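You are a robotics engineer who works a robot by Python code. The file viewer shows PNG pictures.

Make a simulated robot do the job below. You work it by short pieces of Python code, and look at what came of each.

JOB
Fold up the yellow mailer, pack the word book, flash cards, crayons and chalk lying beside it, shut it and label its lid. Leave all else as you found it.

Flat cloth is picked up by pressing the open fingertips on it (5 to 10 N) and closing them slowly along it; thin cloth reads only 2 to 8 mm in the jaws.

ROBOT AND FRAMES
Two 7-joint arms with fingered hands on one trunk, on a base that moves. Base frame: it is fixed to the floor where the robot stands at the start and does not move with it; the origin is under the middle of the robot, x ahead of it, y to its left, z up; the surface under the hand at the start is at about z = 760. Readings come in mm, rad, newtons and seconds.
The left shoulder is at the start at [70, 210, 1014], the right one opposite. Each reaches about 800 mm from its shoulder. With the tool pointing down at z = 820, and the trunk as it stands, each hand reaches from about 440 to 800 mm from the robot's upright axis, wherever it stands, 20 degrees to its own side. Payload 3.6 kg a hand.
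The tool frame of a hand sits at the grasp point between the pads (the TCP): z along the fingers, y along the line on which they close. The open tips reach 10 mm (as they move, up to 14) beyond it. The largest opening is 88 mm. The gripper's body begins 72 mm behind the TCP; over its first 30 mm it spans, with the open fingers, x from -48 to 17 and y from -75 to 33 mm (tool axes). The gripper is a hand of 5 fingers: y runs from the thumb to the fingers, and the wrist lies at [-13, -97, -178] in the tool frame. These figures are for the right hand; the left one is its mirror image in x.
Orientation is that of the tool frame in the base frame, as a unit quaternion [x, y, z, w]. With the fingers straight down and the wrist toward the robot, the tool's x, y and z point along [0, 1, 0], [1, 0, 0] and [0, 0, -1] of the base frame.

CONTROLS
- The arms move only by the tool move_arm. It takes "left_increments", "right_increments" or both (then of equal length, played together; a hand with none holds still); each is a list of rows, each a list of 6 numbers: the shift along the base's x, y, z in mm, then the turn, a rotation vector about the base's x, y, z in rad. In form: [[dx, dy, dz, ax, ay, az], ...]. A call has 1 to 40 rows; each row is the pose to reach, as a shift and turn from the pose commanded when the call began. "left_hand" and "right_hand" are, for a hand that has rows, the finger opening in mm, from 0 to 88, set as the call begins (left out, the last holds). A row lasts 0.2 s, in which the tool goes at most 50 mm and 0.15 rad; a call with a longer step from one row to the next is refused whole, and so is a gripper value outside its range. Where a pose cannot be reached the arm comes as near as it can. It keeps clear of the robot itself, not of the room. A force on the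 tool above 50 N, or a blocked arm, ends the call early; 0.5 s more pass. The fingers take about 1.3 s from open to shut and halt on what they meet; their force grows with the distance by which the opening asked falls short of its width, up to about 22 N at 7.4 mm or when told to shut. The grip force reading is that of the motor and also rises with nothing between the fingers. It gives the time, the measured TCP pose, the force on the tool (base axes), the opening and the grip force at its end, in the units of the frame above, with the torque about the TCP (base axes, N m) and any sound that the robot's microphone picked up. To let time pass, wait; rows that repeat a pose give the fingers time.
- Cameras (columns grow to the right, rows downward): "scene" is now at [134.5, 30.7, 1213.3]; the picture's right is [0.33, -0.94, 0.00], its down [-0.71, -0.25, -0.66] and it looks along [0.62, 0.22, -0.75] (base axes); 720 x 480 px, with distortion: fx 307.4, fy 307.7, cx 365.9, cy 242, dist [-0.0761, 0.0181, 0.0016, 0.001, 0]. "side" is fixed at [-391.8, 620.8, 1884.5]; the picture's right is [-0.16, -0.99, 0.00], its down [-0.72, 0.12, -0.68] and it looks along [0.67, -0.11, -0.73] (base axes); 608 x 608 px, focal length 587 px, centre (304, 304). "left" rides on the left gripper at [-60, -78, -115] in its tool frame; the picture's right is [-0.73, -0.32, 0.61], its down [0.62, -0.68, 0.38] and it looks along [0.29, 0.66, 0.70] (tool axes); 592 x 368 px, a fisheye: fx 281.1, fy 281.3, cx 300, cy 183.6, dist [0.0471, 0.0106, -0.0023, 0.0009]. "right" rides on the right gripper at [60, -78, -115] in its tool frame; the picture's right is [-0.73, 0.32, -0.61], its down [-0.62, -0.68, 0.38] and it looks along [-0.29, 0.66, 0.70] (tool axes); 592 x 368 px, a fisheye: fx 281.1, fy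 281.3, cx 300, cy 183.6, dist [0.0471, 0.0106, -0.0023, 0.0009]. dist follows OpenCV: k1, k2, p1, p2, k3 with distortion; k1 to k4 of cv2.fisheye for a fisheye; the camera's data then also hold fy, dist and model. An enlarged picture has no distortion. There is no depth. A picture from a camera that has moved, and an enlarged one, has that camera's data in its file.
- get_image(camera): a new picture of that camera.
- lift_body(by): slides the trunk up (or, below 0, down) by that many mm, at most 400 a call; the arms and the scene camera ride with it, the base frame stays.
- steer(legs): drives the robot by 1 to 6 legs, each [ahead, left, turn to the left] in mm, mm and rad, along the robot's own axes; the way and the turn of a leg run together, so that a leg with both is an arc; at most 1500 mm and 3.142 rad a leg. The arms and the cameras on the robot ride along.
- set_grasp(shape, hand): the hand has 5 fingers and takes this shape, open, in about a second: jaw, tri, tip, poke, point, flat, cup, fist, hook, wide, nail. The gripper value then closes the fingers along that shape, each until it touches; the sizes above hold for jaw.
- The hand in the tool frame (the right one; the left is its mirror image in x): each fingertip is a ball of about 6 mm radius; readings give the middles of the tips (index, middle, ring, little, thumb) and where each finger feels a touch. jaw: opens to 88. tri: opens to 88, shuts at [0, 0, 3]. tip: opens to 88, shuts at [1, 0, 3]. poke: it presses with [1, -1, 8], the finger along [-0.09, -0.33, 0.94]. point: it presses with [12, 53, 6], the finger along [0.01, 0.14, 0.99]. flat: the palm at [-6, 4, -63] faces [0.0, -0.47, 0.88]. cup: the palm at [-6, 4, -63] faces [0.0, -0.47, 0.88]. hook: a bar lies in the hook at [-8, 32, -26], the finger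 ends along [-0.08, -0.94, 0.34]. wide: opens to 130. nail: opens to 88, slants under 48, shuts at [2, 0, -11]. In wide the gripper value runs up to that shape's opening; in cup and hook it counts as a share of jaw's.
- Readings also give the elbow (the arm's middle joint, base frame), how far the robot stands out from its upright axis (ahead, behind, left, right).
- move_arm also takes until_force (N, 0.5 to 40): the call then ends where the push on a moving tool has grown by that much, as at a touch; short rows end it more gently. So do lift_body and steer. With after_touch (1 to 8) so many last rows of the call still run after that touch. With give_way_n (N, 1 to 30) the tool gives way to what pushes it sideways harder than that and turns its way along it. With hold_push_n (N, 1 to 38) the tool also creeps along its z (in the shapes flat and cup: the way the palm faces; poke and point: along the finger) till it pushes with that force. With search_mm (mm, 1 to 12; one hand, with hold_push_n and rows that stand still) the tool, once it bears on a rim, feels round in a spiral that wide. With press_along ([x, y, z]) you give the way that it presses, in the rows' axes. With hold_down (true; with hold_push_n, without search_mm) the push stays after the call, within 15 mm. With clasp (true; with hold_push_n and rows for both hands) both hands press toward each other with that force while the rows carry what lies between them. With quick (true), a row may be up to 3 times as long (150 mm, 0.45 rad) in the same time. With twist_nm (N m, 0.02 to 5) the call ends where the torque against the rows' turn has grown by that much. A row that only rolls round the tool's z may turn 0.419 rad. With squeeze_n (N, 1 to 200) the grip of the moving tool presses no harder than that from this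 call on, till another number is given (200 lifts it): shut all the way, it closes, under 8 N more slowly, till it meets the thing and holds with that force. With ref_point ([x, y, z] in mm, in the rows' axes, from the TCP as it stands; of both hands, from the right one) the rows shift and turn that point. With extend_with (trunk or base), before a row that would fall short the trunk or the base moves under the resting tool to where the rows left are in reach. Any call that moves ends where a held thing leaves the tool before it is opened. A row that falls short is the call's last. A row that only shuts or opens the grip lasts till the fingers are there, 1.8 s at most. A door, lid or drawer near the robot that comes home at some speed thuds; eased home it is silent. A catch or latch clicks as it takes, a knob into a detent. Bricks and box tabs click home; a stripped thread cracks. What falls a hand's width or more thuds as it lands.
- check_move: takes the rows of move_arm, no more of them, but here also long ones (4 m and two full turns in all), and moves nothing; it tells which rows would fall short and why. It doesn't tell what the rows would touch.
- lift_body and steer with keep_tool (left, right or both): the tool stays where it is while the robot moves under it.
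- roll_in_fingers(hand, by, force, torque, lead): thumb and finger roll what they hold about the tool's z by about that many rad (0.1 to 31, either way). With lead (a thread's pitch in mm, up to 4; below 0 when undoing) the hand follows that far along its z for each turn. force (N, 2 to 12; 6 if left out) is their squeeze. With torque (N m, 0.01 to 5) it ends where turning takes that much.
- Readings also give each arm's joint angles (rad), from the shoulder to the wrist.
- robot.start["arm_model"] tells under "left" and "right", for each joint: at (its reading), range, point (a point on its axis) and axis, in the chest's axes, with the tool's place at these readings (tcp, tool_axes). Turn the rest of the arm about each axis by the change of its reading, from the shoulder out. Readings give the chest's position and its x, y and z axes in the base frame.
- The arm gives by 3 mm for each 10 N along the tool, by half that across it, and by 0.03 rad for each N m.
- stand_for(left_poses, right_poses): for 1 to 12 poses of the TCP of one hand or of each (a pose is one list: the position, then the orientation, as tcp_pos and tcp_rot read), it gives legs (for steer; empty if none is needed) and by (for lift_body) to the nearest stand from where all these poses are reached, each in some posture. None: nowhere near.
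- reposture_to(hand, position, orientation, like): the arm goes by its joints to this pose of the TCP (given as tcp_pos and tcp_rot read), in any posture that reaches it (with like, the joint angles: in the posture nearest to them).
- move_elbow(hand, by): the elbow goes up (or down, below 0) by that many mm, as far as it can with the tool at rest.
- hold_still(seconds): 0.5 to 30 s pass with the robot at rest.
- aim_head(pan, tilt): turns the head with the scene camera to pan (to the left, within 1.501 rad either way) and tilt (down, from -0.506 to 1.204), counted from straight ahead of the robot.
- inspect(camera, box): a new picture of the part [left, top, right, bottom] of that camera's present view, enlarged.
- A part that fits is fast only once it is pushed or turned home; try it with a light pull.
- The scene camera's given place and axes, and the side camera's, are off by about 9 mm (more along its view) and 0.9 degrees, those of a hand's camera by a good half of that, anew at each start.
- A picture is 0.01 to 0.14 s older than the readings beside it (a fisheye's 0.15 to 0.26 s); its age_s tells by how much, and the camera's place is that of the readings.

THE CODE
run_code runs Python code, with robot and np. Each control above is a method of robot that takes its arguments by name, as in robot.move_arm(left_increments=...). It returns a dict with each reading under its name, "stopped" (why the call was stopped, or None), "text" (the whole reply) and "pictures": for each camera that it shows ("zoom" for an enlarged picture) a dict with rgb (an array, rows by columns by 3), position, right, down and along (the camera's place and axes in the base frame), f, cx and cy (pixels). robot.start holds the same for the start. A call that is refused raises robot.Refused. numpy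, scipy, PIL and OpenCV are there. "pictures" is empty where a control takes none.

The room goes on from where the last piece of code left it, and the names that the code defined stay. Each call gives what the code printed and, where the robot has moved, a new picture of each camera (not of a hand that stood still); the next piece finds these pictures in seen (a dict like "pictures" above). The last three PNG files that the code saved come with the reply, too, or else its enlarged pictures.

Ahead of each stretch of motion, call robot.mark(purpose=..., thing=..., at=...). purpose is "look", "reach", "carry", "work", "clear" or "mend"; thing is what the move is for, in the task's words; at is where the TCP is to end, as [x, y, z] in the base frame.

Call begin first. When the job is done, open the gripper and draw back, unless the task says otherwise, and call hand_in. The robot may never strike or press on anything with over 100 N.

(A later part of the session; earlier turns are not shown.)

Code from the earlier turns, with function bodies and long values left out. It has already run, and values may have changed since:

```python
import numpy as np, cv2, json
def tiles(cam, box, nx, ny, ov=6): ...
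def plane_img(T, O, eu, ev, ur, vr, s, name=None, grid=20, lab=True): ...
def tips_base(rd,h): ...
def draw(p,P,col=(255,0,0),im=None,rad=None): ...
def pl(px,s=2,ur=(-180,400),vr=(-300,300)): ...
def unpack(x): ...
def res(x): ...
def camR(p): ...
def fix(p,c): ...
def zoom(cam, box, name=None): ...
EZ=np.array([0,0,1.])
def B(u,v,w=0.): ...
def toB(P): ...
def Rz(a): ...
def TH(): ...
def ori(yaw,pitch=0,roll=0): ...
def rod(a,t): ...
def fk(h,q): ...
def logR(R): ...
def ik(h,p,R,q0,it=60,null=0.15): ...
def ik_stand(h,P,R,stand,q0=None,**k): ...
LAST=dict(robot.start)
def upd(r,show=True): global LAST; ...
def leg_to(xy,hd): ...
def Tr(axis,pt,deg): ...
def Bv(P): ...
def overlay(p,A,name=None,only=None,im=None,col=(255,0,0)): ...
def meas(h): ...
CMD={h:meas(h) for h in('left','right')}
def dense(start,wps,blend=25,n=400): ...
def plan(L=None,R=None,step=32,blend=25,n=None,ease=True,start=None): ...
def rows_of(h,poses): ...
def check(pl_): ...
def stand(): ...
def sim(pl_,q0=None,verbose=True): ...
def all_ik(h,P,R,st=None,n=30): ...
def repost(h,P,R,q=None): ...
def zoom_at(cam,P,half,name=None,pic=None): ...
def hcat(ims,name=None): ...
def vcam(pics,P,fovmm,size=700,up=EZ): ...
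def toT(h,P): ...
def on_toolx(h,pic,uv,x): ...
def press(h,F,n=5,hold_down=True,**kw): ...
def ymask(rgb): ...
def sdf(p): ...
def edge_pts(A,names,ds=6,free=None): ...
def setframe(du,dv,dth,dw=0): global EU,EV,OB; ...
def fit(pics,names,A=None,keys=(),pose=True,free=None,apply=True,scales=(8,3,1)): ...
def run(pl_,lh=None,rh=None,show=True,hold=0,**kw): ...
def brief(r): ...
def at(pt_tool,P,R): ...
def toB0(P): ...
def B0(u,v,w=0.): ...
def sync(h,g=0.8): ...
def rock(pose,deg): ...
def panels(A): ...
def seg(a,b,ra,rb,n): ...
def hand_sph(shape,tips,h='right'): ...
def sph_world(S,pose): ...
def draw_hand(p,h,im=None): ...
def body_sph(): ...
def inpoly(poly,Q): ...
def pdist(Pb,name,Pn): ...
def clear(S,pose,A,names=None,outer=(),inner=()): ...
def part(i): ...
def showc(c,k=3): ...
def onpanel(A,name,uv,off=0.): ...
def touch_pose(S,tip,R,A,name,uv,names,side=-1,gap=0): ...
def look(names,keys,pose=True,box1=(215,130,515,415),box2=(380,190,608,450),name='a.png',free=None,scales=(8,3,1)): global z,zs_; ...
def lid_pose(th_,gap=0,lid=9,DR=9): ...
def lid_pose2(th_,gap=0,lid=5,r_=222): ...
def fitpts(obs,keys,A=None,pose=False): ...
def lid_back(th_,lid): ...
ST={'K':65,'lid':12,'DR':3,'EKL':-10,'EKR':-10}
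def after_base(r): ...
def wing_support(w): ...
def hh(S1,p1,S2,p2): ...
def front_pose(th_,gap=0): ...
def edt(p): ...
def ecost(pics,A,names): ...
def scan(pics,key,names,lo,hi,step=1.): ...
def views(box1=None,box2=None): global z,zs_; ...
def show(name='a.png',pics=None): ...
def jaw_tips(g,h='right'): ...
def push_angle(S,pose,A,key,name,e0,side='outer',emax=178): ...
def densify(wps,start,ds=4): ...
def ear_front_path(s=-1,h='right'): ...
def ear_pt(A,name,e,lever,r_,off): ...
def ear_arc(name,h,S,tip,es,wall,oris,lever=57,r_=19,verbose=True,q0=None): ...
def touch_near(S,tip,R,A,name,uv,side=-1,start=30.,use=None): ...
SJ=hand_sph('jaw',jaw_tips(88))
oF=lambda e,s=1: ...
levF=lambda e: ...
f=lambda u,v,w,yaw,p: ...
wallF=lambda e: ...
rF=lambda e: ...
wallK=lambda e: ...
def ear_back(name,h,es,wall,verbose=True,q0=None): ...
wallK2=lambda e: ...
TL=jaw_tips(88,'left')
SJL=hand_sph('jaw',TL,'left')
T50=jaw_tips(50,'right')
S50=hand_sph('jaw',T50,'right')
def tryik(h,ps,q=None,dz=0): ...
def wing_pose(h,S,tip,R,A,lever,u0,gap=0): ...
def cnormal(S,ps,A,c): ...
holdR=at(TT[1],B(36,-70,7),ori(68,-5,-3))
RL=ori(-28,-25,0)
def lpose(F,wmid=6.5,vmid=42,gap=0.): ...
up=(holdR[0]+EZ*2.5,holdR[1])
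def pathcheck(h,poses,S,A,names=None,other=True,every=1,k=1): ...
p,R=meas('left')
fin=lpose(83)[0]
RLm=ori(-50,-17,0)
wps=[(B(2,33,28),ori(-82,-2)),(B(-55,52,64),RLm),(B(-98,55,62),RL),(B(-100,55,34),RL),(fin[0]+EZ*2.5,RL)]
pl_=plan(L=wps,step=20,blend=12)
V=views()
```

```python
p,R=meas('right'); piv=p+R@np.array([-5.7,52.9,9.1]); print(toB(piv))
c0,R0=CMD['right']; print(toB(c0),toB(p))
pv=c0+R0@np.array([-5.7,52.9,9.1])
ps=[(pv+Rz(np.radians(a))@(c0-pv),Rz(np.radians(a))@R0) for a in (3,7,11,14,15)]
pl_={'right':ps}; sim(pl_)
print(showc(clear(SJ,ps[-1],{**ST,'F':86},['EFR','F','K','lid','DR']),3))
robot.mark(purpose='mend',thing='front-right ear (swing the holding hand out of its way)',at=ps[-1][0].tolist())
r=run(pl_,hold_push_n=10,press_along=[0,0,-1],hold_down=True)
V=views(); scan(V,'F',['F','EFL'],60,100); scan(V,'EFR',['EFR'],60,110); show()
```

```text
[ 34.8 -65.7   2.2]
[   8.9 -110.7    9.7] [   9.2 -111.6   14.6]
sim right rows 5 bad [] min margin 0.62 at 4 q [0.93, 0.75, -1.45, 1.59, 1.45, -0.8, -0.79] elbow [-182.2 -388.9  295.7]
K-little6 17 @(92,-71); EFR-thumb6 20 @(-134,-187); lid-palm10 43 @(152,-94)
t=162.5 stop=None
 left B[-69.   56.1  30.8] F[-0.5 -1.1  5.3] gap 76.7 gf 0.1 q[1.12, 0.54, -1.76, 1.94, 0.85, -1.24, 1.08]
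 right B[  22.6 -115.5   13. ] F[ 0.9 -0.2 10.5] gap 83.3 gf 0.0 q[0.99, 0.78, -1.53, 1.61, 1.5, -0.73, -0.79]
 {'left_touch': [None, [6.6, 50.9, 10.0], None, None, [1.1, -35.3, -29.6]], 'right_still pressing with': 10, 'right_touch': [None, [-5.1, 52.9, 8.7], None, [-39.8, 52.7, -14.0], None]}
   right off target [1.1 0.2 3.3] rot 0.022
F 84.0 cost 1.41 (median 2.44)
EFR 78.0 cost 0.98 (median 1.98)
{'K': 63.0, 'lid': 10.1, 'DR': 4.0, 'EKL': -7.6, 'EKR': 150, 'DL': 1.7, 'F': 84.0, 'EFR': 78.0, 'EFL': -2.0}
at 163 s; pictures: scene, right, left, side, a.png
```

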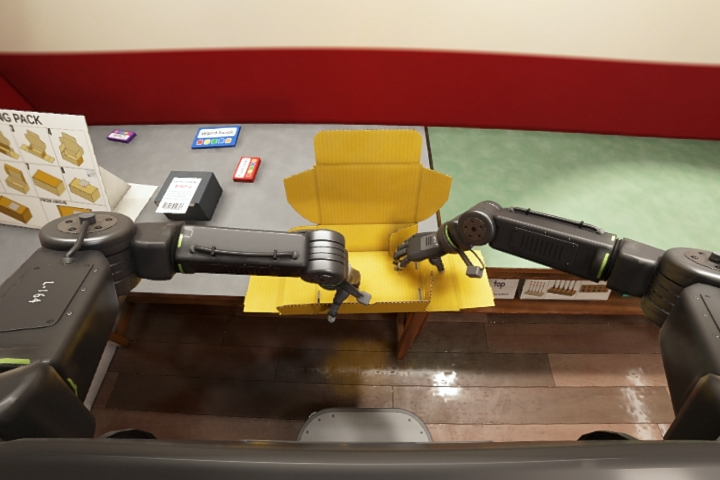

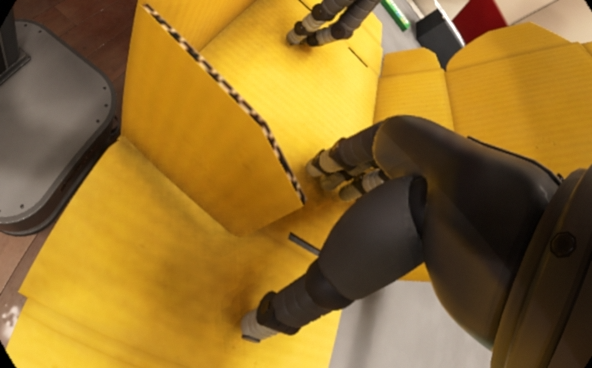

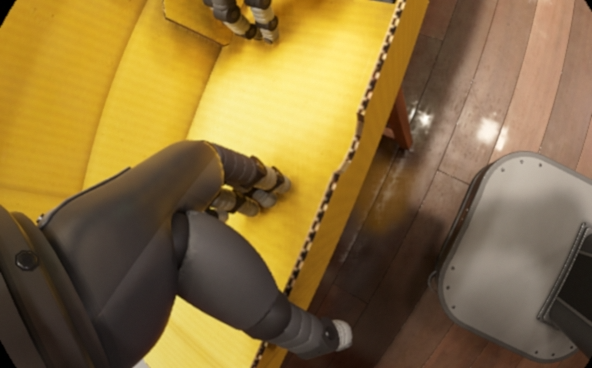

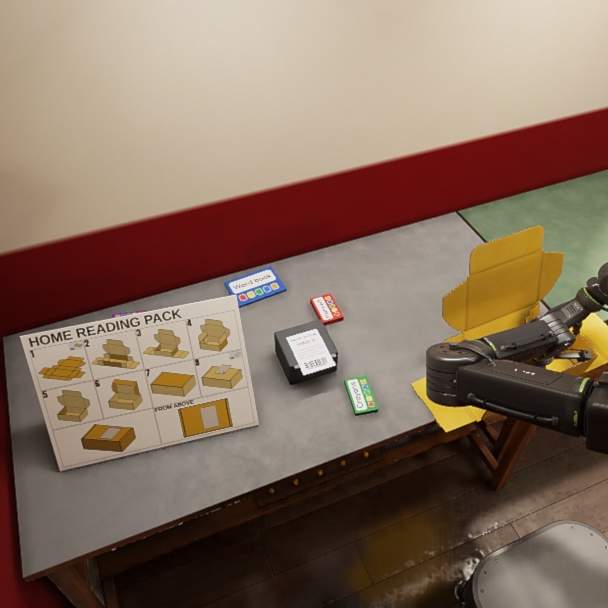

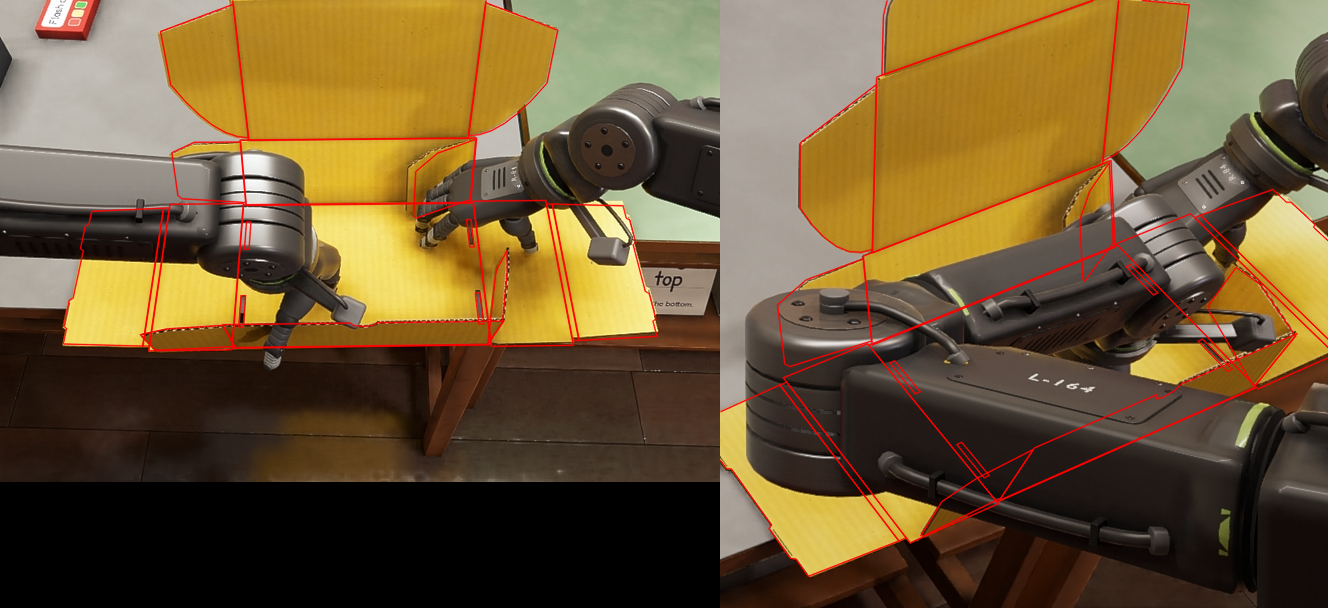

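```python
robot.mark(purpose='work',thing='floor of the mailer (hold it down, thumb keeps the front wall up)',at=meas('left')[0].tolist())
r=press('left',19,n=4,press_along=[0,0,-1])
V=views(); scan(V,'F',['F','EFL'],60,100); scan(V,'EFR',['EFR'],60,110); show()
```

```text
t=164.5 stop=None
 left B[-67.8  55.5  28.6] F[-3.1  1.1 17.5] gap 75.1 gf 0.1 q[1.12, 0.53, -1.76, 1.93, 0.83, -1.23, 1.08]
 right B[  22.8 -115.1   13.2] F[1.5 0.4 9.2] gap 83.3 gf 0.0 q[0.99, 0.77, -1.53, 1.6, 1.5, -0.73, -0.79]
 {'left_mean force': [-1.91, -0.28, 14.55], 'left_still pressing with': 19, 'left_touch': [None, [7.3, 49.1, 10.1], None, None, [0.1, -36.9, -32.1]], 'right_mean force': [1.28, 0.99, 9.78], 'right_still pressing with': 10, 'right_touch': [None, [-6.1, 53.2, 9.0], None, [-40.0, 53.7, -13.8], None]}
F 84.0 cost 1.45 (median 2.46)
EFR 78.0 cost 1.06 (median 1.97)
{'K': 63.0, 'lid': 10.1, 'DR': 4.0, 'EKL': -7.6, 'EKR': 150, 'DL': 1.7, 'F': 84.0, 'EFR': 78.0, 'EFL': -2.0}
at 165 s; pictures: scene, side, a.png
```

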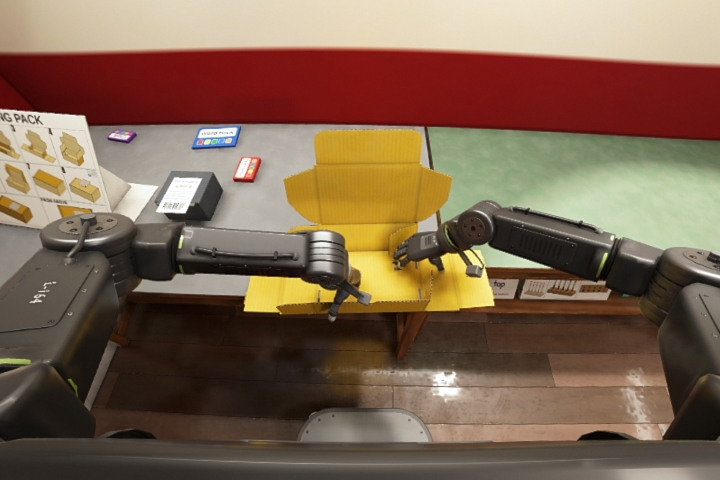

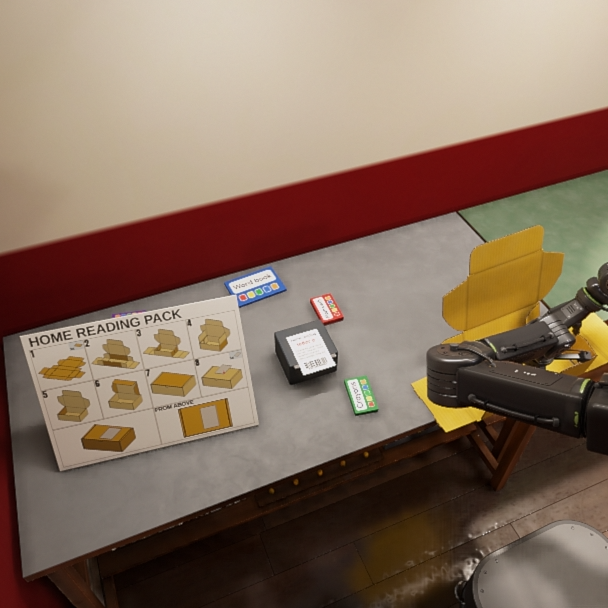

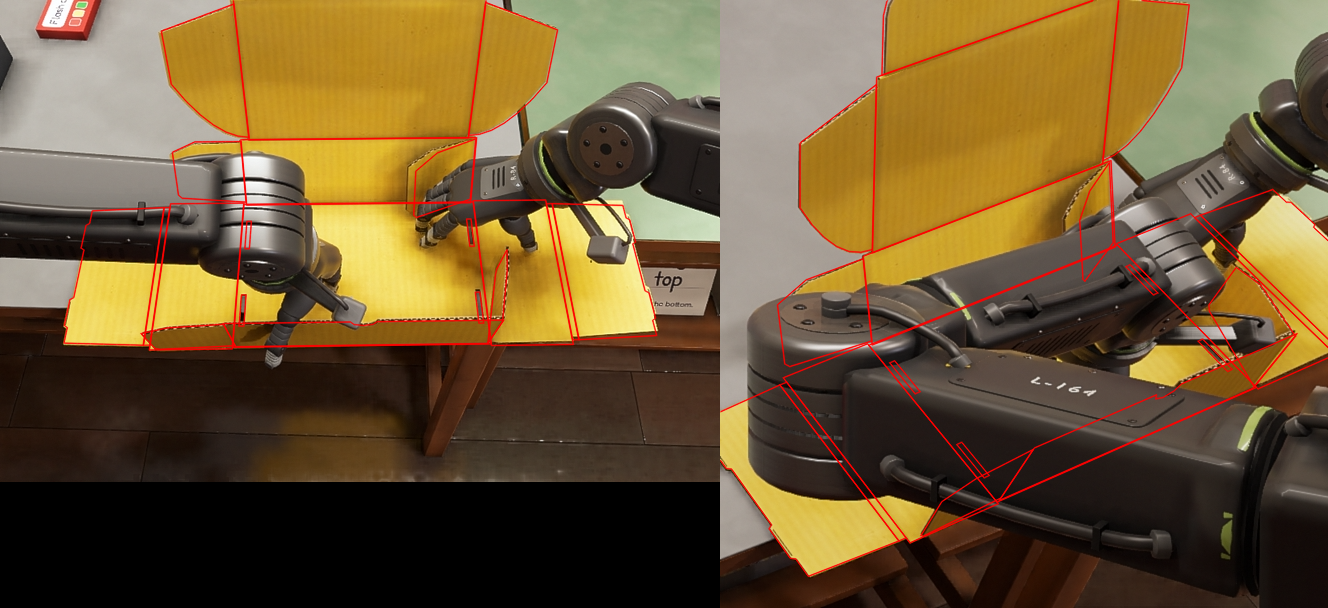

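```python
ST['F']=85
c0,R0=CMD['right']; print('cmd',toB(c0),'idx',toB(c0+R0@T50[0]))
I=lambda u,v,w,*o: at(T50[0],B(u,v,w),ori(*o))
wps=[I(22,-86,18,83,-3,-3),I(26,-134,32,85,8,0),I(62,-152,52,85,25,4),I(118,-156,66,84,36,12),I(134,-146,74,84,36,14),I(132,-120,76,84,36,14)]
pl_=plan(R=wps,step=18,blend=10); sim(pl_)
pathcheck('right',pl_['right'],S50,{**ST,'EKR':88},names=['K','lid','DR','EFR','WR','IR','T'],other=False,k=2)
for u in(120,100,90,84,78):
    ps=I(u,-120,78,84,30,8)
    for K in range(63,100):
        c=clear(S50,ps,{**ST,'K':K},('K','lid','DR'),outer=('K','lid','DR'))
        if c[0][0]>-0.3: break
    print(u,K,showc(c,2),tryik('right',ps)[1])
```

```text
cmd [  21.6 -115.7   10. ] idx [ 20.5 -85.2   4.7]
sim right rows 19 bad [13, 14, 15, 16, 17, 18] min margin 0.00 at 13 q [1.05, 0.38, -1.54, 0.35, 2.86, -1.41, -1.82] elbow [-122.8 -286.3  291.8]
0 [  22.4 -116.6   16.2] WR-thumb0 10 @(19,-148); EFR-thumb5 20 @(-134,-187) 
1 [  23.5 -121.4   22.5] WR-thumb0 15 @(20,-153); K-little6 23 @(103,-95) 
2 [  24.9 -133.4   25. ] WR-thumb0 16 @(21,-165); K-little6 23 @(107,-107) 
3 [  26.4 -147.    27.3] WR-thumb0 16 @(23,-178); K-little6 24 @(111,-116) 
4 [  28.1 -160.3   29.5] WR-thumb0 17 @(25,-191); IR-thumb0 19 @(25,-200) 
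5 [  33.  -166.9   31.6] IR-thumb0 18 @(30,-200); WR-thumb0 18 @(30,-194) 
6 [  39.7 -169.9   33.6] IR-thumb0 18 @(37,-200); WR-thumb0 18 @(37,-194) 
7 [  46.3 -173.    35.7] IR-thumb0 18 @(43,-202); WR-thumb0 19 @(43,-194) 
8 [  53.  -176.    37.7] IR-thumb0 19 @(50,-205); DR-little3 19 @(177,-146) 
9 [  59.7 -179.    39.8] DR-little3 16 @(182,-151); IR-thumb0 19 @(56,-207) 
10 [  68.9 -180.9   41.8] DR-little3 13 @(185,-153); IR-thumb0 20 @(65,-208) 
11 [  81.5 -181.3   43.8] DR-ring3 8 @(181,-149); IR-thumb0 21 @(73,-207) 
12 [  94.2 -181.6   45.8] DR-middle3 2 @(181,-150); IR-thumb0 25 @(73,-206) 
13 [ 106.9 -181.8   47.8] DR-middle2 6 @(193,-158); WR-thumb0 32 @(78,-194) 
14 [ 119.8 -179.6   51.2] DR-index3 5 @(189,-155); K-index6 32 @(152,-116) 
15 [ 130.  -170.9   56.5] DR-index1 9 @(205,-166); K-index6 30 @(152,-116) 
16 [ 131.3 -159.9   58.3] DR-index0 8 @(209,-167); K-index6 23 @(152,-116) 
17 [ 130.7 -151.2   58.9] DR-palm0 5 @(211,-169); lid-index6 18 @(167,-108) 
18 [ 130.3 -146.    59.3] DR-palm0 4 @(210,-165); lid-index5 15 @(178,-108) 
120 69 DR-palm0 1 @(211,-160); lid-index5 12 @(174,-108) e0/0.00 m0.05 [0.9, 0.4, -1.0, 0.6, 2.2, -1.4, -1.7]
100 78 DR-palm0 1 @(205,-160); K-index6 4 @(152,-116) e0/0.00 m0.12 [0.8, 0.5, -0.9, 0.8, 2.2, -1.3, -1.6]
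90 84 DR-index6 0 @(157,-119); K-index6 1 @(152,-116) e0/0.00 m0.15 [0.8, 0.6, -0.9, 0.9, 2.2, -1.3, -1.6]
84 89 DR-index6 1 @(157,-118); K-index6 2 @(152,-116) e0/0.00 m0.16 [0.8, 0.6, -0.9, 0.9, 2.2, -1.2, -1.6]
78 93 DR-index6 1 @(156,-118); K-index6 1 @(152,-116) e0/0.00 m0.18 [0.7, 0.6, -0.9, 1.0, 2.2, -1.2, -1.6]
at 165 s; pictures: none, as the robot has not moved
```

```python
res_=[]
for o in [(10,-25,25),(30,-10,25),(45,0,20),(60,10,15),(70,15,10),(80,20,8),(45,-10,30),(60,0,25)]:
  for lu,lv in ((235,-158),(200,-146)):
    R=ori(*o); out=[]
    for K in(63,88):
        A={**ST,'K':K}
        ps,c=touch_near(S50,T50[0],R,A,'DR',(lu,lv),side=-1,start=7.)
        P,n=onpanel(A,'DR',(lu,lv)); ps=at(T50[0],P-n*9,R); c=clear(S50,ps,A,('DR','lid','T','K'))
        out.append('%s %s %s'%(toB(P-n*9),showc(c,1),tryik('right',ps)[1]))
    print(o,lu,*out,sep='\n    ')
```

```text
(10, -25, 25)
    235
    [ 139.3 -158.5  144.6] DR-index6 1 @(235,-158) e0/0.00 m0.35 [1.4, 0.8, -1.6, 1.3, 1.8, -1.1, 0.3]
    [  72.  -158.5  157.5] DR-index6 1 @(235,-158) e0/0.00 m0.38 [1.3, 1.0, -1.5, 1.7, 1.7, -1.0, 0.5]
(10, -25, 25)
    200
    [ 129.9 -146.5  110.9] DR-palm1 -6 @(268,-173) e0/0.00 m0.39 [1.3, 0.7, -1.5, 1.3, 1.8, -1.0, 0.3]
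    [  77.7 -146.5  123. ] DR-index6 1 @(200,-146) e0/0.00 m0.42 [1.2, 0.9, -1.5, 1.6, 1.7, -1.0, 0.5]
(30, -10, 25)
    235
    [ 139.3 -158.5  144.6] DR-index6 1 @(235,-158) e0/0.00 m0.41 [1.2, 0.8, -1.4, 1.3, 1.8, -1.0, -0.1]
    [  72.  -158.5  157.5] DR-index6 1 @(235,-158) e0/0.00 m0.47 [1.2, 1.0, -1.4, 1.7, 1.7, -0.9, 0.1]
(30, -10, 25)
    200
    [ 129.9 -146.5  110.9] DR-palm0 -6 @(258,-171) e0/0.00 m0.46 [1.1, 0.8, -1.3, 1.3, 1.8, -1.0, -0.1]
    [  77.7 -146.5  123. ] DR-index6 1 @(200,-146) e0/0.00 m0.51 [1.1, 0.9, -1.4, 1.6, 1.7, -0.9, 0.1]
(45, 0, 20)
    235
    [ 139.3 -158.5  144.6] DR-index6 1 @(235,-158) e0/0.00 m0.43 [1.1, 0.8, -1.3, 1.3, 1.9, -1.0, -0.4]
    [  72.  -158.5  157.5] DR-index6 1 @(235,-158) e0/0.00 m0.51 [1.1, 1.0, -1.3, 1.7, 1.8, -0.9, -0.3]
(45, 0, 20)
    200
    [ 129.9 -146.5  110.9] DR-palm0 -11 @(258,-171) e0/0.00 m0.48 [1.0, 0.8, -1.2, 1.3, 1.8, -0.9, -0.4]
    [  77.7 -146.5  123. ] DR-index6 1 @(200,-146) e0/0.00 m0.55 [1.0, 1.0, -1.3, 1.6, 1.8, -0.9, -0.3]
(60, 10, 15)
    235
    [ 139.3 -158.5  144.6] DR-index2 -2 @(273,-161) e0/0.00 m0.37 [1.0, 0.8, -1.1, 1.2, 2.0, -1.0, -0.8]
    [  72.  -158.5  157.5] DR-index6 1 @(235,-158) e0/0.00 m0.48 [0.9, 1.0, -1.1, 1.6, 1.9, -0.9, -0.7]
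(60, 10, 15)
    200
    [ 129.9 -146.5  110.9] DR-palm0 -12 @(256,-173) e0/0.00 m0.41 [0.9, 0.7, -1.1, 1.2, 1.9, -1.0, -0.9]
    [  77.7 -146.5  123. ] DR-index6 1 @(200,-146) e0/0.00 m0.51 [0.9, 0.9, -1.1, 1.5, 1.9, -0.9, -0.7]
(70, 15, 10)
    235
    [ 139.3 -158.5  144.6] DR-index2 -6 @(273,-162) e0/0.00 m0.29 [1.0, 0.7, -1.1, 1.1, 2.1, -1.1, -1.1]
    [  72.  -158.5  157.5] DR-index6 1 @(235,-158) e0/0.00 m0.40 [0.9, 1.0, -1.0, 1.5, 2.0, -1.0, -1.0]
(70, 15, 10)
    200
    [ 129.9 -146.5  110.9] DR-palm0 -9 @(255,-173) e0/0.00 m0.33 [0.9, 0.7, -1.0, 1.1, 2.0, -1.1, -1.1]
    [  77.7 -146.5  123. ] DR-index6 1 @(200,-146) e0/0.00 m0.42 [0.8, 0.9, -1.0, 1.4, 2.0, -1.0, -1.0]
(80, 20, 8)
    235
    [ 139.3 -158.5  144.6] DR-index2 -7 @(272,-164) e0/0.00 m0.14 [1.1, 0.6, -1.1, 0.9, 2.2, -1.3, -1.4]
    [  72.  -158.5  157.5] DR-index6 1 @(235,-158) e0/0.00 m0.27 [0.9, 0.9, -1.0, 1.4, 2.2, -1.1, -1.2]
(80, 20, 8)
    200
    [ 129.9 -146.5  110.9] DR-index1 -9 @(244,-159) e0/0.00 m0.17 [1.0, 0.6, -1.1, 0.9, 2.2, -1.2, -1.4]
    [  77.7 -146.5  123. ] DR-index6 1 @(200,-146) e0/0.00 m0.28 [0.8, 0.8, -1.0, 1.3, 2.1, -1.1, -1.3]
(45, -10, 30)
    235
    [ 139.3 -158.5  144.6] DR-index6 1 @(235,-158) e0/0.00 m0.18 [1.3, 0.6, -1.5, 0.9, 2.1, -1.2, -0.6]
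    [  72.  -158.5  157.5] DR-index6 1 @(235,-158) e0/0.00 m0.29 [1.2, 0.9, -1.4, 1.4, 2.0, -1.1, -0.4]
(45, -10, 30)
    200
    [ 129.9 -146.5  110.9] DR-index6 1 @(200,-146) e0/0.00 m0.23 [1.2, 0.6, -1.4, 1.0, 2.1, -1.2, -0.6]
    [  77.7 -146.5  123. ] DR-index6 1 @(200,-146) e0/0.00 m0.32 [1.2, 0.8, -1.4, 1.3, 2.0, -1.1, -0.4]
(60, 0, 25)
    235
    [ 139.3 -158.5  144.6] DR-index6 1 @(235,-158) e0/0.00 m0.16 [1.2, 0.6, -1.4, 0.9, 2.2, -1.3, -0.9]
    [  72.  -158.5  157.5] DR-index6 1 @(235,-158) e0/0.00 m0.28 [1.2, 0.9, -1.4, 1.4, 2.1, -1.1, -0.7]
(60, 0, 25)
    200
    [ 129.9 -146.5  110.9] DR-palm0 -1 @(259,-169) e0/0.00 m0.21 [1.2, 0.6, -1.4, 0.9, 2.1, -1.2, -0.9]
    [  77.7 -146.5  123. ] DR-index6 1 @(200,-146) e0/0.00 m0.30 [1.1, 0.8, -1.3, 1.3, 2.0, -1.1, -0.7]
at 165 s; pictures: none, as the robot has not moved
```

```python
O=(35,-8,25)
w1=[I(22,-86,18,83,-3,-3),I(26,-136,32,85,4,0),I(45,-175,62,70,4,8),I(100,-200,115,45,-4,20),I(146,-196,138,*O),I(146,-157,138,*O)]
w2=[I(105,-157,149,*O),I(70,-157,153,*O)]
w3=[I(88,-165,150,*O),I(85,-205,135,*O),I(10,-290,45,25,5,40),I(-20,-300,-20,20,10,45)]
p1=plan(R=w1,step=26,blend=10); q1=sim(p1)
pathcheck('right',p1['right'],S50,{**ST,'EKR':88},names=['K','lid','DR','EFR','WR','IR','T','EKR'],other=False,k=2)
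p2=plan(R=w2,step=18,blend=10,start={'right':w1[-1]}); q2=sim(p2,q1)
p3=plan(R=w3,step=32,blend=15,start={'right':w2[-1]}); q3=sim(p3,q2)
pathcheck('right',p3['right'],S50,{**ST,'EKR':88,'K':78},names=['K','lid','DR','EFR','WR','IR','T','EKR'],other=False,k=2)
print([round((toB(sph_world(S50,ps))[:,0]+S50[:,3])[toB(sph_world(S50,ps))[:,2]-S50[:,3]<3].max(initial=-99)) for ps in p3['right']])
```

```text
sim right rows 18 bad [] min margin 0.32 at 14 q [1.18, 0.76, -1.34, 1.21, 1.87, -1.04, -0.26] elbow [-153.8 -389.6  353.3]
0 [  22.7 -117.7   18.6] EKR-palm11 -6 @(140,-176); WR-thumb0 12 @(19,-149) 
1 [  24.5 -130.5   25.1] EKR-palm10 -8 @(142,-170); WR-thumb0 17 @(21,-162) 
2 [  26.9 -153.4   29.6] EKR-ring2 -8 @(127,-168); WR-thumb0 20 @(24,-185) 
3 [  29.7 -171.7   36. ] EKR-middle3 3 @(120,-174); IR-thumb0 25 @(26,-203) 
4 [  32.8 -182.5   44.2] EKR-middle3 16 @(130,-172); IR-thumb0 33 @(27,-213) 
5 [  35.8 -193.4   52.5] EKR-middle3 29 @(140,-169); DR-little3 33 @(183,-151) 
6 [  39.2 -203.8   60.8] DR-little2 35 @(198,-162); EKR-middle3 41 @(145,-165) 
7 [  46.1 -208.6   70.4] DR-ring2 32 @(198,-162); EKR-index4 48 @(143,-170) 
8 [  53.8 -212.2   80.2] DR-ring2 27 @(208,-168); EKR-index4 55 @(146,-162) 
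9 [  61.6 -215.8   90.1] DR-middle2 22 @(213,-170); EKR-index5 62 @(147,-160) 
10 [  69.3 -219.4  100. ] DR-middle2 18 @(217,-173); EKR-index6 71 @(147,-156) 
11 [  77.  -223.   109.8] DR-middle3 18 @(217,-173); EKR-index6 79 @(147,-151) 
12 [  87.6 -225.   120. ] DR-index4 18 @(218,-173); lid-index4 83 @(218,-108) 
13 [ 106.7 -222.1  131. ] DR-index5 17 @(225,-173); lid-index4 81 @(234,-108) 
14 [ 123.6 -217.2  140.6] DR-index6 20 @(229,-173); lid-index5 80 @(238,-108) 
15 [ 125.8 -201.   141.9] DR-index6 11 @(231,-173); lid-index5 64 @(240,-108) 
16 [ 125.8 -187.8  141.9] DR-index6 10 @(231,-164); lid-index5 52 @(240,-108) 
17 [ 125.8 -180.1  141.9] DR-index6 10 @(231,-156); lid-index6 44 @(231,-108) 
sim right rows 6 bad [] min margin 0.39 at 0 q [1.14, 1.0, -1.35, 1.65, 1.8, -0.95, -0.05] elbow [-206.3 -441.8  366.1]
sim right rows 11 bad [] min margin 0.43 at 1 q [-0.11, 0.78, -0.14, 1.26, 2.07, -0.96, -0.82] elbow [-376.7 -409.   215.5]
0 [  61.5 -186.7  154.4] DR-middle6 -6 @(223,-173); lid-index4 48 @(245,-108) 
1 [  66.3 -208.6  146.2] DR-index5 5 @(229,-173); lid-index5 70 @(229,-108) 
2 [  59.5 -232.8  132.7] DR-index5 30 @(217,-173); lid-index5 95 @(216,-108) 
3 [  43.4 -248.8  113.1] DR-index4 51 @(217,-173); IR-ring6 94 @(72,-248) 
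4 [  27.  -264.6   93.4] IR-ring6 75 @(63,-266); DR-index3 77 @(217,-173) 
5 [  10.6 -280.4   73.7] IR-ring6 55 @(47,-276); WR-index6 95 @(35,-194) 
6 [  -5.8 -296.2   54.1] IR-ring6 42 @(30,-276); WR-index6 96 @(20,-194) 
7 [ -20.8 -307.    31.6] IR-middle6 32 @(10,-273); WR-index6 97 @(6,-194) 
8 [ -33.6 -309.3    4.7] IR-index6 18 @(-6,-273); WR-index6 95 @(-6,-194) 
9 [ -43.2 -311.   -15.4] IR-index6 20 @(-28,-276); WR-index6 98 @(-15,-194) 
10 [ -48.  -311.8  -25.6] IR-index6 25 @(-28,-276); WR-index6 101 @(-20,-194) 
[-99, -99, -99, -99, -99, -99, -99, -99, 21, 13, 7]
at 165 s; pictures: none, as the robot has not moved
```

```python
robot.mark(purpose='reach',thing='right dust flap (to stand the back wall up)',at=w1[-1][0].tolist())
r=run(p1,rh=50)
V=views(); ST['EKR']=88; scan(V,'K',['K','lid','T','DL','DR'],45,100); scan(V,'EKR',['EKR'],60,120); scan(V,'EFR',['EFR'],60,110); show()
```

```text
t=169.4 stop=None
 left B[-68.9  56.6  29.5] F[-6.4  3.9 20.7] gap 75.2 gf 0.1 q[1.12, 0.54, -1.76, 1.94, 0.83, -1.24, 1.08]
 right B[ 126.  -179.2  140. ] F[0.3 0.  0. ] gap 49.4 gf 0.1 q[1.24, 0.77, -1.44, 1.23, 1.94, -0.99, -0.27]
 {'left_still pressing with': 19, 'left_touch': [None, [7.0, 51.5, 9.3], None, None, [0.9, -36.3, -32.1]]}
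   right off target [ 0.2  0.9 -1.9] rot 0.002
K 63.0 cost 1.84 (median 2.81)
EKR 93.0 cost 1.25 (median 2.42)
EFR 79.0 cost 1.04 (median 2.13)
{'K': 63.0, 'lid': 10.1, 'DR': 4.0, 'EKL': -7.6, 'EKR': 93.0, 'DL': 1.7, 'F': 85, 'EFR': 79.0, 'EFL': -2.0}
at 170 s; pictures: scene, right, side, a.png
```

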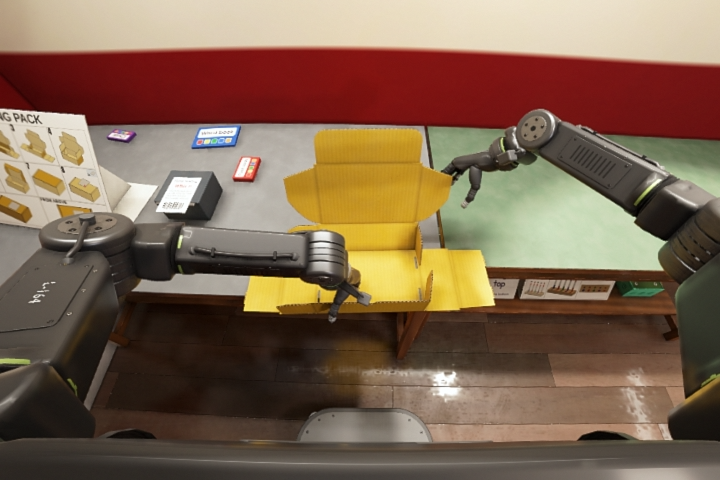

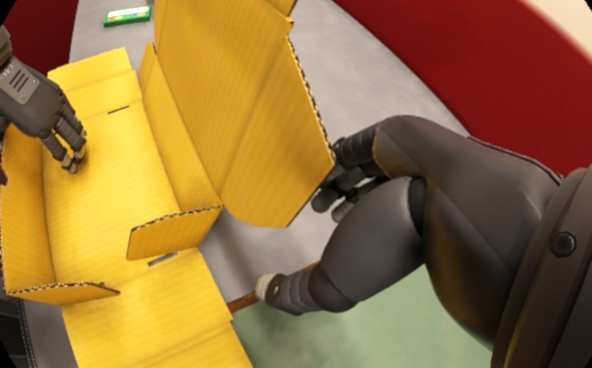

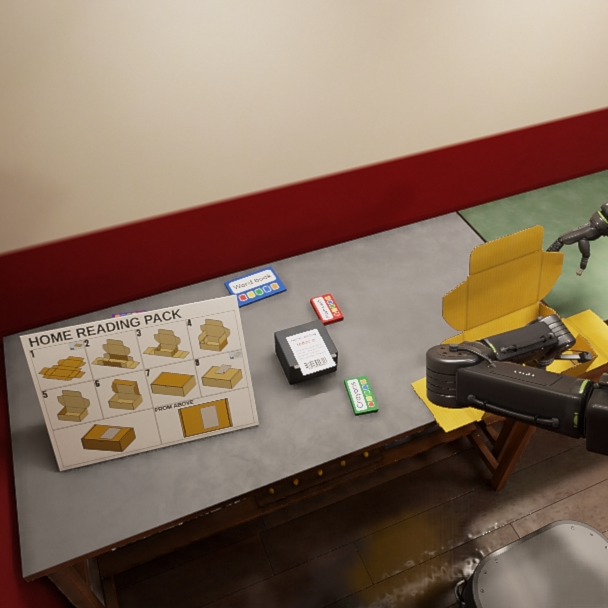

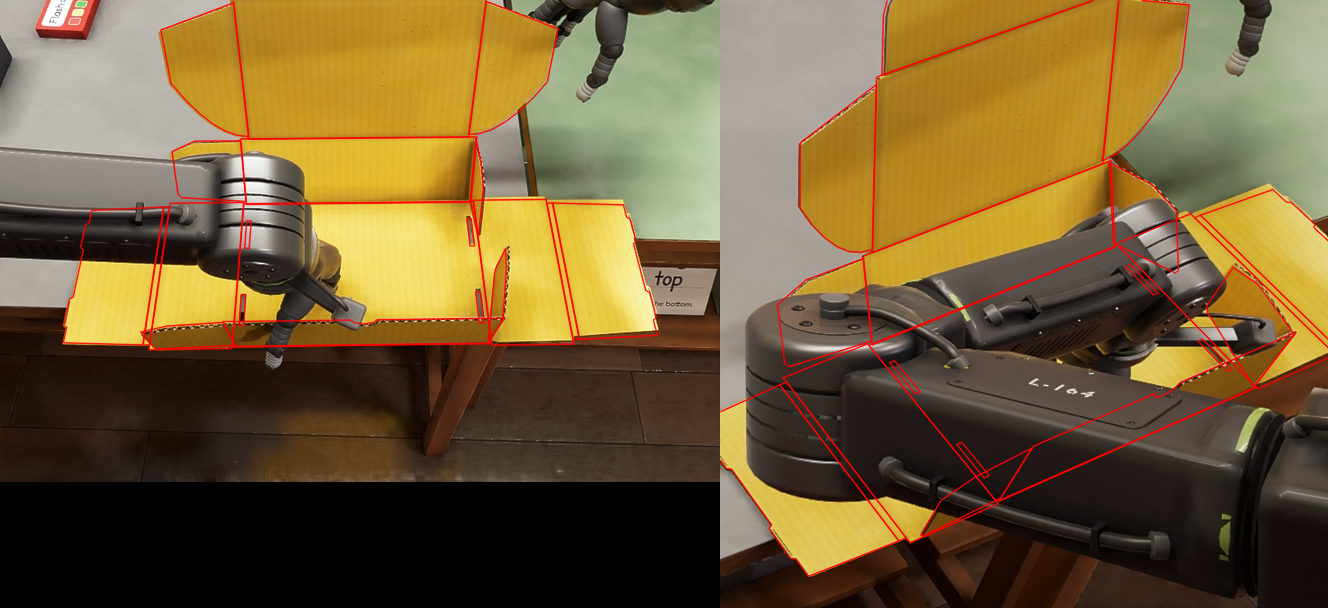

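```python
p2=plan(R=w2,step=20,blend=10)
robot.mark(purpose='work',thing='back wall of the mailer (draw it upright)',at=w2[-1][0].tolist())
r=run(p2,rh=50)
V=views(); scan(V,'K',['K','EKL'],70,100); scan(V,'lid',['lid','T','DL'],0,35); show('b.png')
w3=[I(108,-158,149,*O),I(108,-200,140,*O),I(10,-290,45,25,5,40),I(-20,-296,-20,20,10,45)]
p3=plan(R=w3,step=30,blend=10); sim(p3)
robot.mark(purpose='reach',thing='right side wall of the mailer (its tip, from below)',at=w3[-1][0].tolist())
r=run(p3,rh=50)
V=views(); scan(V,'K',['K','EKL'],60,100); scan(V,'lid',['lid','T','DL','DR'],0,35); scan(V,'EKR',['EKR'],60,120); show()
```

```text
t=171.6 stop=None
 left B[-68.9  56.5  29.6] F[-8.1  3.8 20.6] gap 75.7 gf 0.2 q[1.12, 0.54, -1.76, 1.94, 0.83, -1.23, 1.08]
 right B[  47.7 -180.9  156.3] F[ 0.4  0.3 -0.5] gap 49.3 gf 0.1 q[1.22, 1.02, -1.45, 1.67, 1.83, -0.91, -0.05]
 {'left_still pressing with': 19, 'left_touch': [None, [6.9, 50.5, 8.8], None, None, [0.9, -35.7, -32.2]]}
   right off target [-2.1 -0.8 -0.6] rot 0.002
K 80.0 cost 2.66 (median 2.90)
lid 23.0 cost 1.56 (median 2.79)
{'K': 80.0, 'lid': 23.0, 'DR': 4.0, 'EKL': -7.6, 'EKR': 93.0, 'DL': 1.7, 'F': 85, 'EFR': 79.0, 'EFL': -2.0}
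sim right rows 13 bad [] min margin 0.41 at 2 q [-0.12, 0.77, -0.12, 1.28, 2.05, -0.96, -0.81] elbow [-378.7 -407.2  212.8]
t=175.9 stop=None
 left B[-69.8  56.9  30.3] F[-6.7  4.1 19. ] gap 76.7 gf 0.0 q[1.12, 0.54, -1.76, 1.94, 0.83, -1.23, 1.08]
 right B[ -49.3 -309.6  -27.9] F[ 0.4 -0.6  0.5] gap 49.6 gf 0.0 q[0.08, 1.04, -0.72, 1.26, 2.68, -0.74, -1.12]
 {'left_still pressing with': 19, 'left_touch': [None, [6.6, 51.5, 8.8], None, None, [1.0, -34.5, -32.5]]}
   right off target [-1.2 -1.8 -2.3] rot 0.001
K 78.0 cost 2.25 (median 2.82)
lid 10.0 cost 1.47 (median 2.64)
EKR 91.0 cost 1.70 (median 2.52)
{'K': 78.0, 'lid': 10.0, 'DR': 4.0, 'EKL': -7.6, 'EKR': 91.0, 'DL': 1.7, 'F': 85, 'EFR': 79.0, 'EFL': -2.0}
at 176 s; pictures: scene, right, side, b.png, a.png
```

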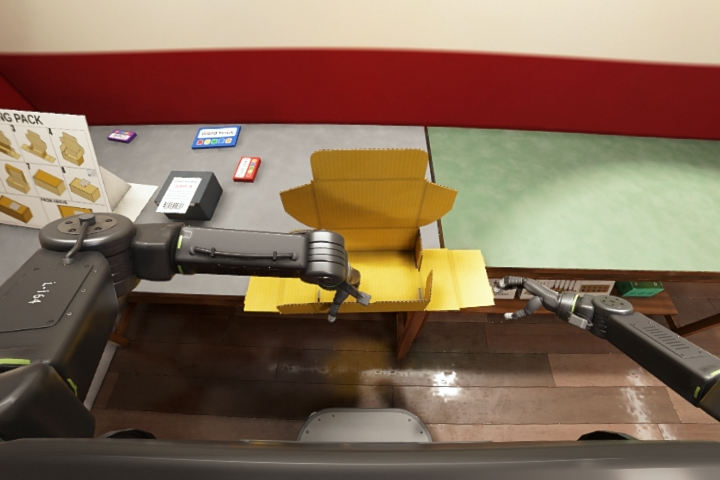

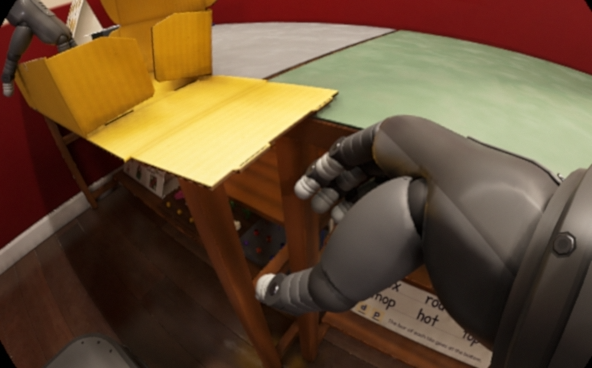

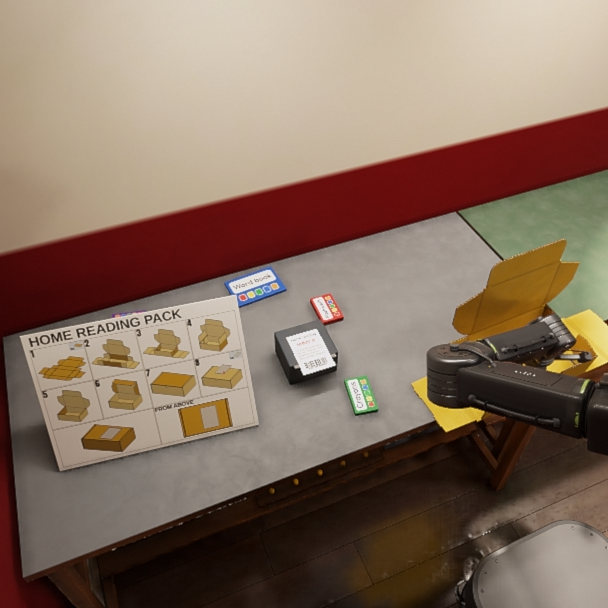

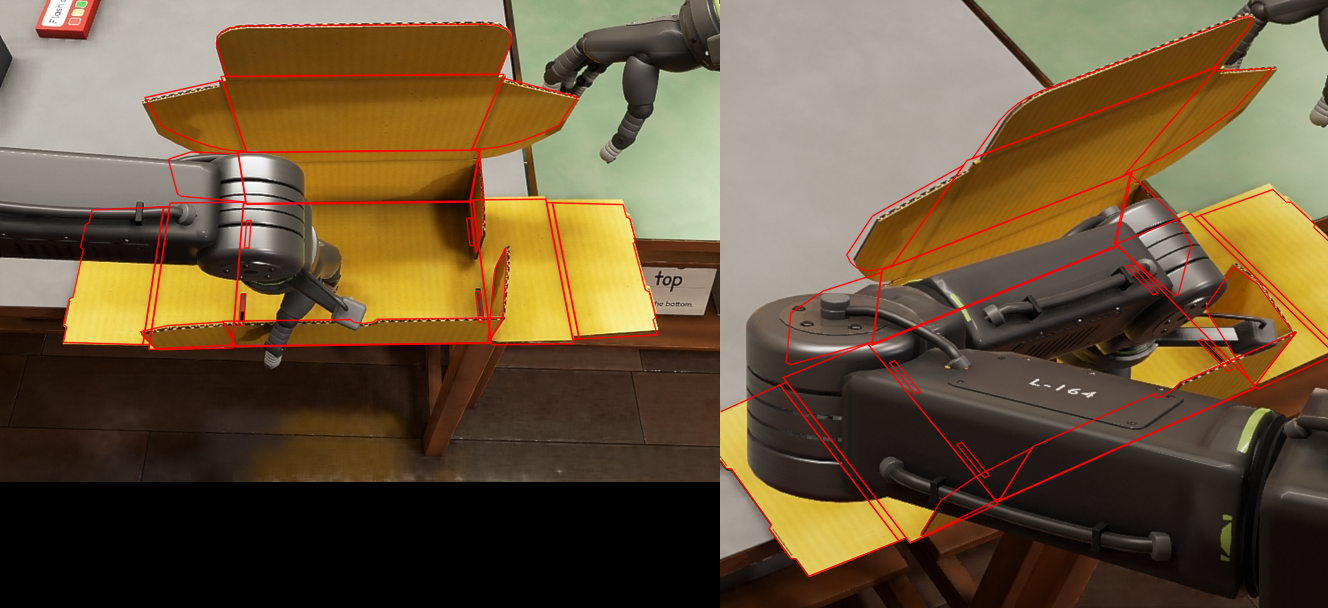

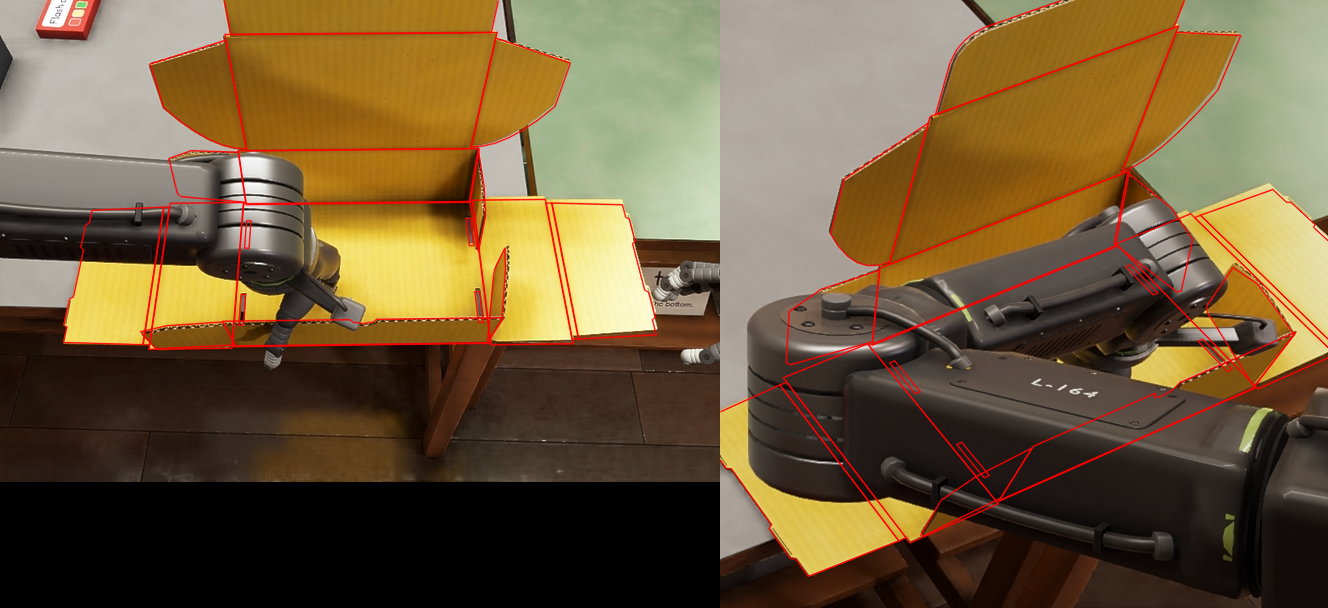

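```python
XA=[0,20,45,70,90]
oA=lambda f:(np.interp(f,XA,[20,22,30,45,60]),np.interp(f,XA,[10,8,8,12,18]),np.interp(f,XA,[45,42,34,24,14]))
arcA=[]; q=np.array(LAST['right_joint angles'])
for f in (0,10,20,32,45,58,70,80,88):
    fl=np.interp(f,[0,15],[0,4]); A={**ST,'WR':f,'SR':fl,'IR':fl}
    ps,c=wing_pose('right',S50,T50[0],ori(*oA(f)),A,np.interp(f,[0,45,90],[60,56,54]),np.interp(f,[0,90],[-20,-14]))
    arcA.append(ps); q,txt=tryik('right',ps,q)
    print(f,'idx',toB(ps[0]+ps[1]@T50[0]),showc(c,1),'|',showc(clear(S50,ps,A,['DR','lid','EFR','EKR','F']),1),txt)
pl_=plan(R=arcA,step=20,blend=10); sim(pl_); check(pl_)
```

```text
0 idx [ -20. -260.  -28.] IR-index3 0 @(-8,-273) | EFR-index6 130 @(-80,-184) e0/0.00 m0.50 [-0.1, 0.7, -0.1, 1.3, 1.9, -0.9, -0.7]
10 idx [ -19.3 -260.7   11. ] IR-index4 0 @(-9,-273) | EFR-index6 125 @(-84,-187) e0/0.00 m0.48 [-0.2, 0.7, -0.0, 1.5, 1.8, -0.9, -0.6]
20 idx [ -18.7 -253.9   40.6] IR-index4 0 @(-8,-273) | EFR-index6 118 @(-113,-187) e0/0.00 m0.50 [-0.2, 0.8, -0.0, 1.6, 1.8, -0.9, -0.5]
32 idx [ -17.9 -240.4   68.5] IR-index4 0 @(-7,-273) | EFR-index6 104 @(-134,-187) e0/0.00 m0.53 [-0.2, 0.9, -0.1, 1.7, 1.8, -0.9, -0.4]
45 idx [ -17.  -219.6   94.3] IR-index4 0 @(-6,-273) | EFR-index6 89 @(-135,-185) e0/0.00 m0.57 [-0.1, 1.0, -0.2, 1.9, 1.7, -0.8, -0.3]
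58 idx [ -16.1 -194.1  114.6] IR-index4 0 @(-6,-273) | EFR-index6 75 @(-140,-175) e0/0.00 m0.58 [-0.0, 1.0, -0.3, 1.9, 1.7, -0.8, -0.3]
70 idx [ -15.3 -166.6  127.7] IR-index4 0 @(-6,-273) | EFR-index6 65 @(-144,-167) e0/0.00 m0.54 [0.1, 1.1, -0.4, 2.0, 1.7, -0.8, -0.3]
80 idx [ -14.7 -142.3  133.7] IR-index5 0 @(-10,-264) | DR-little3 60 @(236,-173) e0/0.00 m0.53 [0.2, 1.0, -0.5, 2.0, 1.6, -0.8, -0.4]
88 idx [ -14.1 -122.5  135.2] IR-index5 0 @(-10,-264) | EKR-ring6 58 @(137,-180) e0/0.00 m0.54 [0.3, 1.0, -0.6, 2.0, 1.7, -0.8, -0.5]
sim right rows 21 bad [] min margin 0.52 at 0 q [0.23, 0.97, -0.5, 1.98, 1.63, -0.86, -0.53] elbow [-316.3 -443.7  264.1]
check: every row is in reach
right fingertips at the last pose, as now bent (base frame): [[389.0, -155.0, 896.0], [402.0, -159.0, 892.0], [416.0, -163.0, 892.0], [430.0, -169.0, 898.0], [374.0, -212.0, 877.0]]
at 179 s; pictures: scene, side
```

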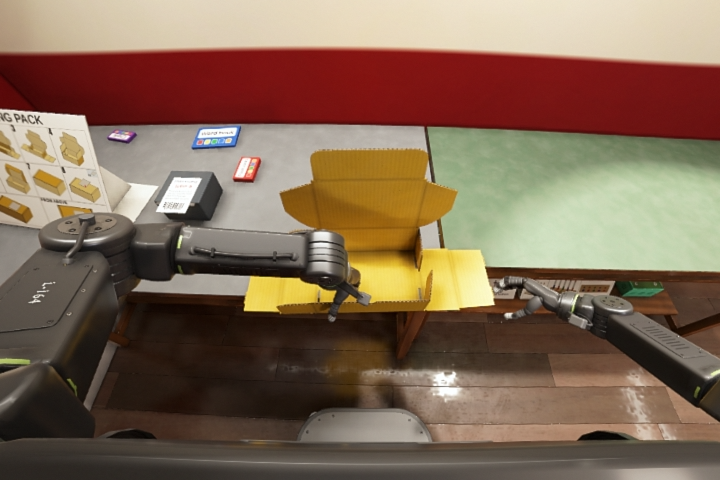

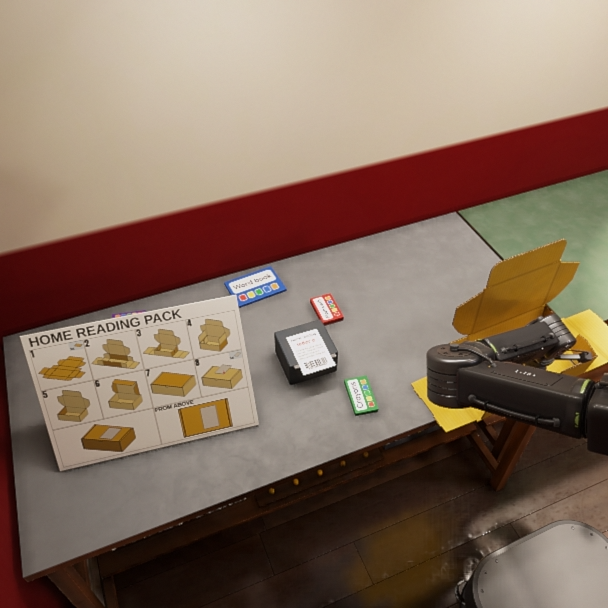

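```python
pl_=plan(R=arcA[:6],step=16,blend=8)
robot.mark(purpose='work',thing='right side wall of the mailer (raise it)',at=arcA[5][0].tolist())
r=run(pl_,rh=50)
V=views(); ST.update(WR=58,SR=4,IR=4)
scan(V,'WR',['WR'],30,80); scan(V,'SR',['IR'],-10,40); scan(V,'EFR',['EFR'],60,110); scan(V,'F',['F','EFL'],60,100); show()
```

```text
t=182.5 stop=None
 left B[-70.   55.4  30.6] F[-5.8  3.4 20.1] gap 76.7 gf 0.0 q[1.12, 0.54, -1.76, 1.94, 0.83, -1.23, 1.08]
 right B[ -38.5 -218.3  107.3] F[ 0.6 -1.  -0.3] gap 49.7 gf 0.2 q[0.3, 1.28, -0.77, 1.92, 1.98, -0.56, -0.44]
 {'left_still pressing with': 19, 'left_touch': [None, [7.3, 52.6, 10.5], None, None, [0.6, -35.6, -31.1]], 'right_touch': [[11.2, 39.2, -8.8], None, None, None, None]}
   right off target [-0.2 -3.2 -2.4] rot 0.007
WR 62.0 cost 1.52 (median 2.27)
SR -3.0 cost 1.37 (median 2.61)
EFR 82.0 cost 1.17 (median 1.99)
F 84.0 cost 1.39 (median 2.35)
{'K': 78.0, 'lid': 10.0, 'DR': 4.0, 'EKL': -7.6, 'EKR': 91.0, 'DL': 1.7, 'F': 84.0, 'EFR': 82.0, 'EFL': -2.0, 'WR': 62.0, 'SR': -3.0, 'IR': 4}
at 183 s; pictures: scene, right, side, a.png
```

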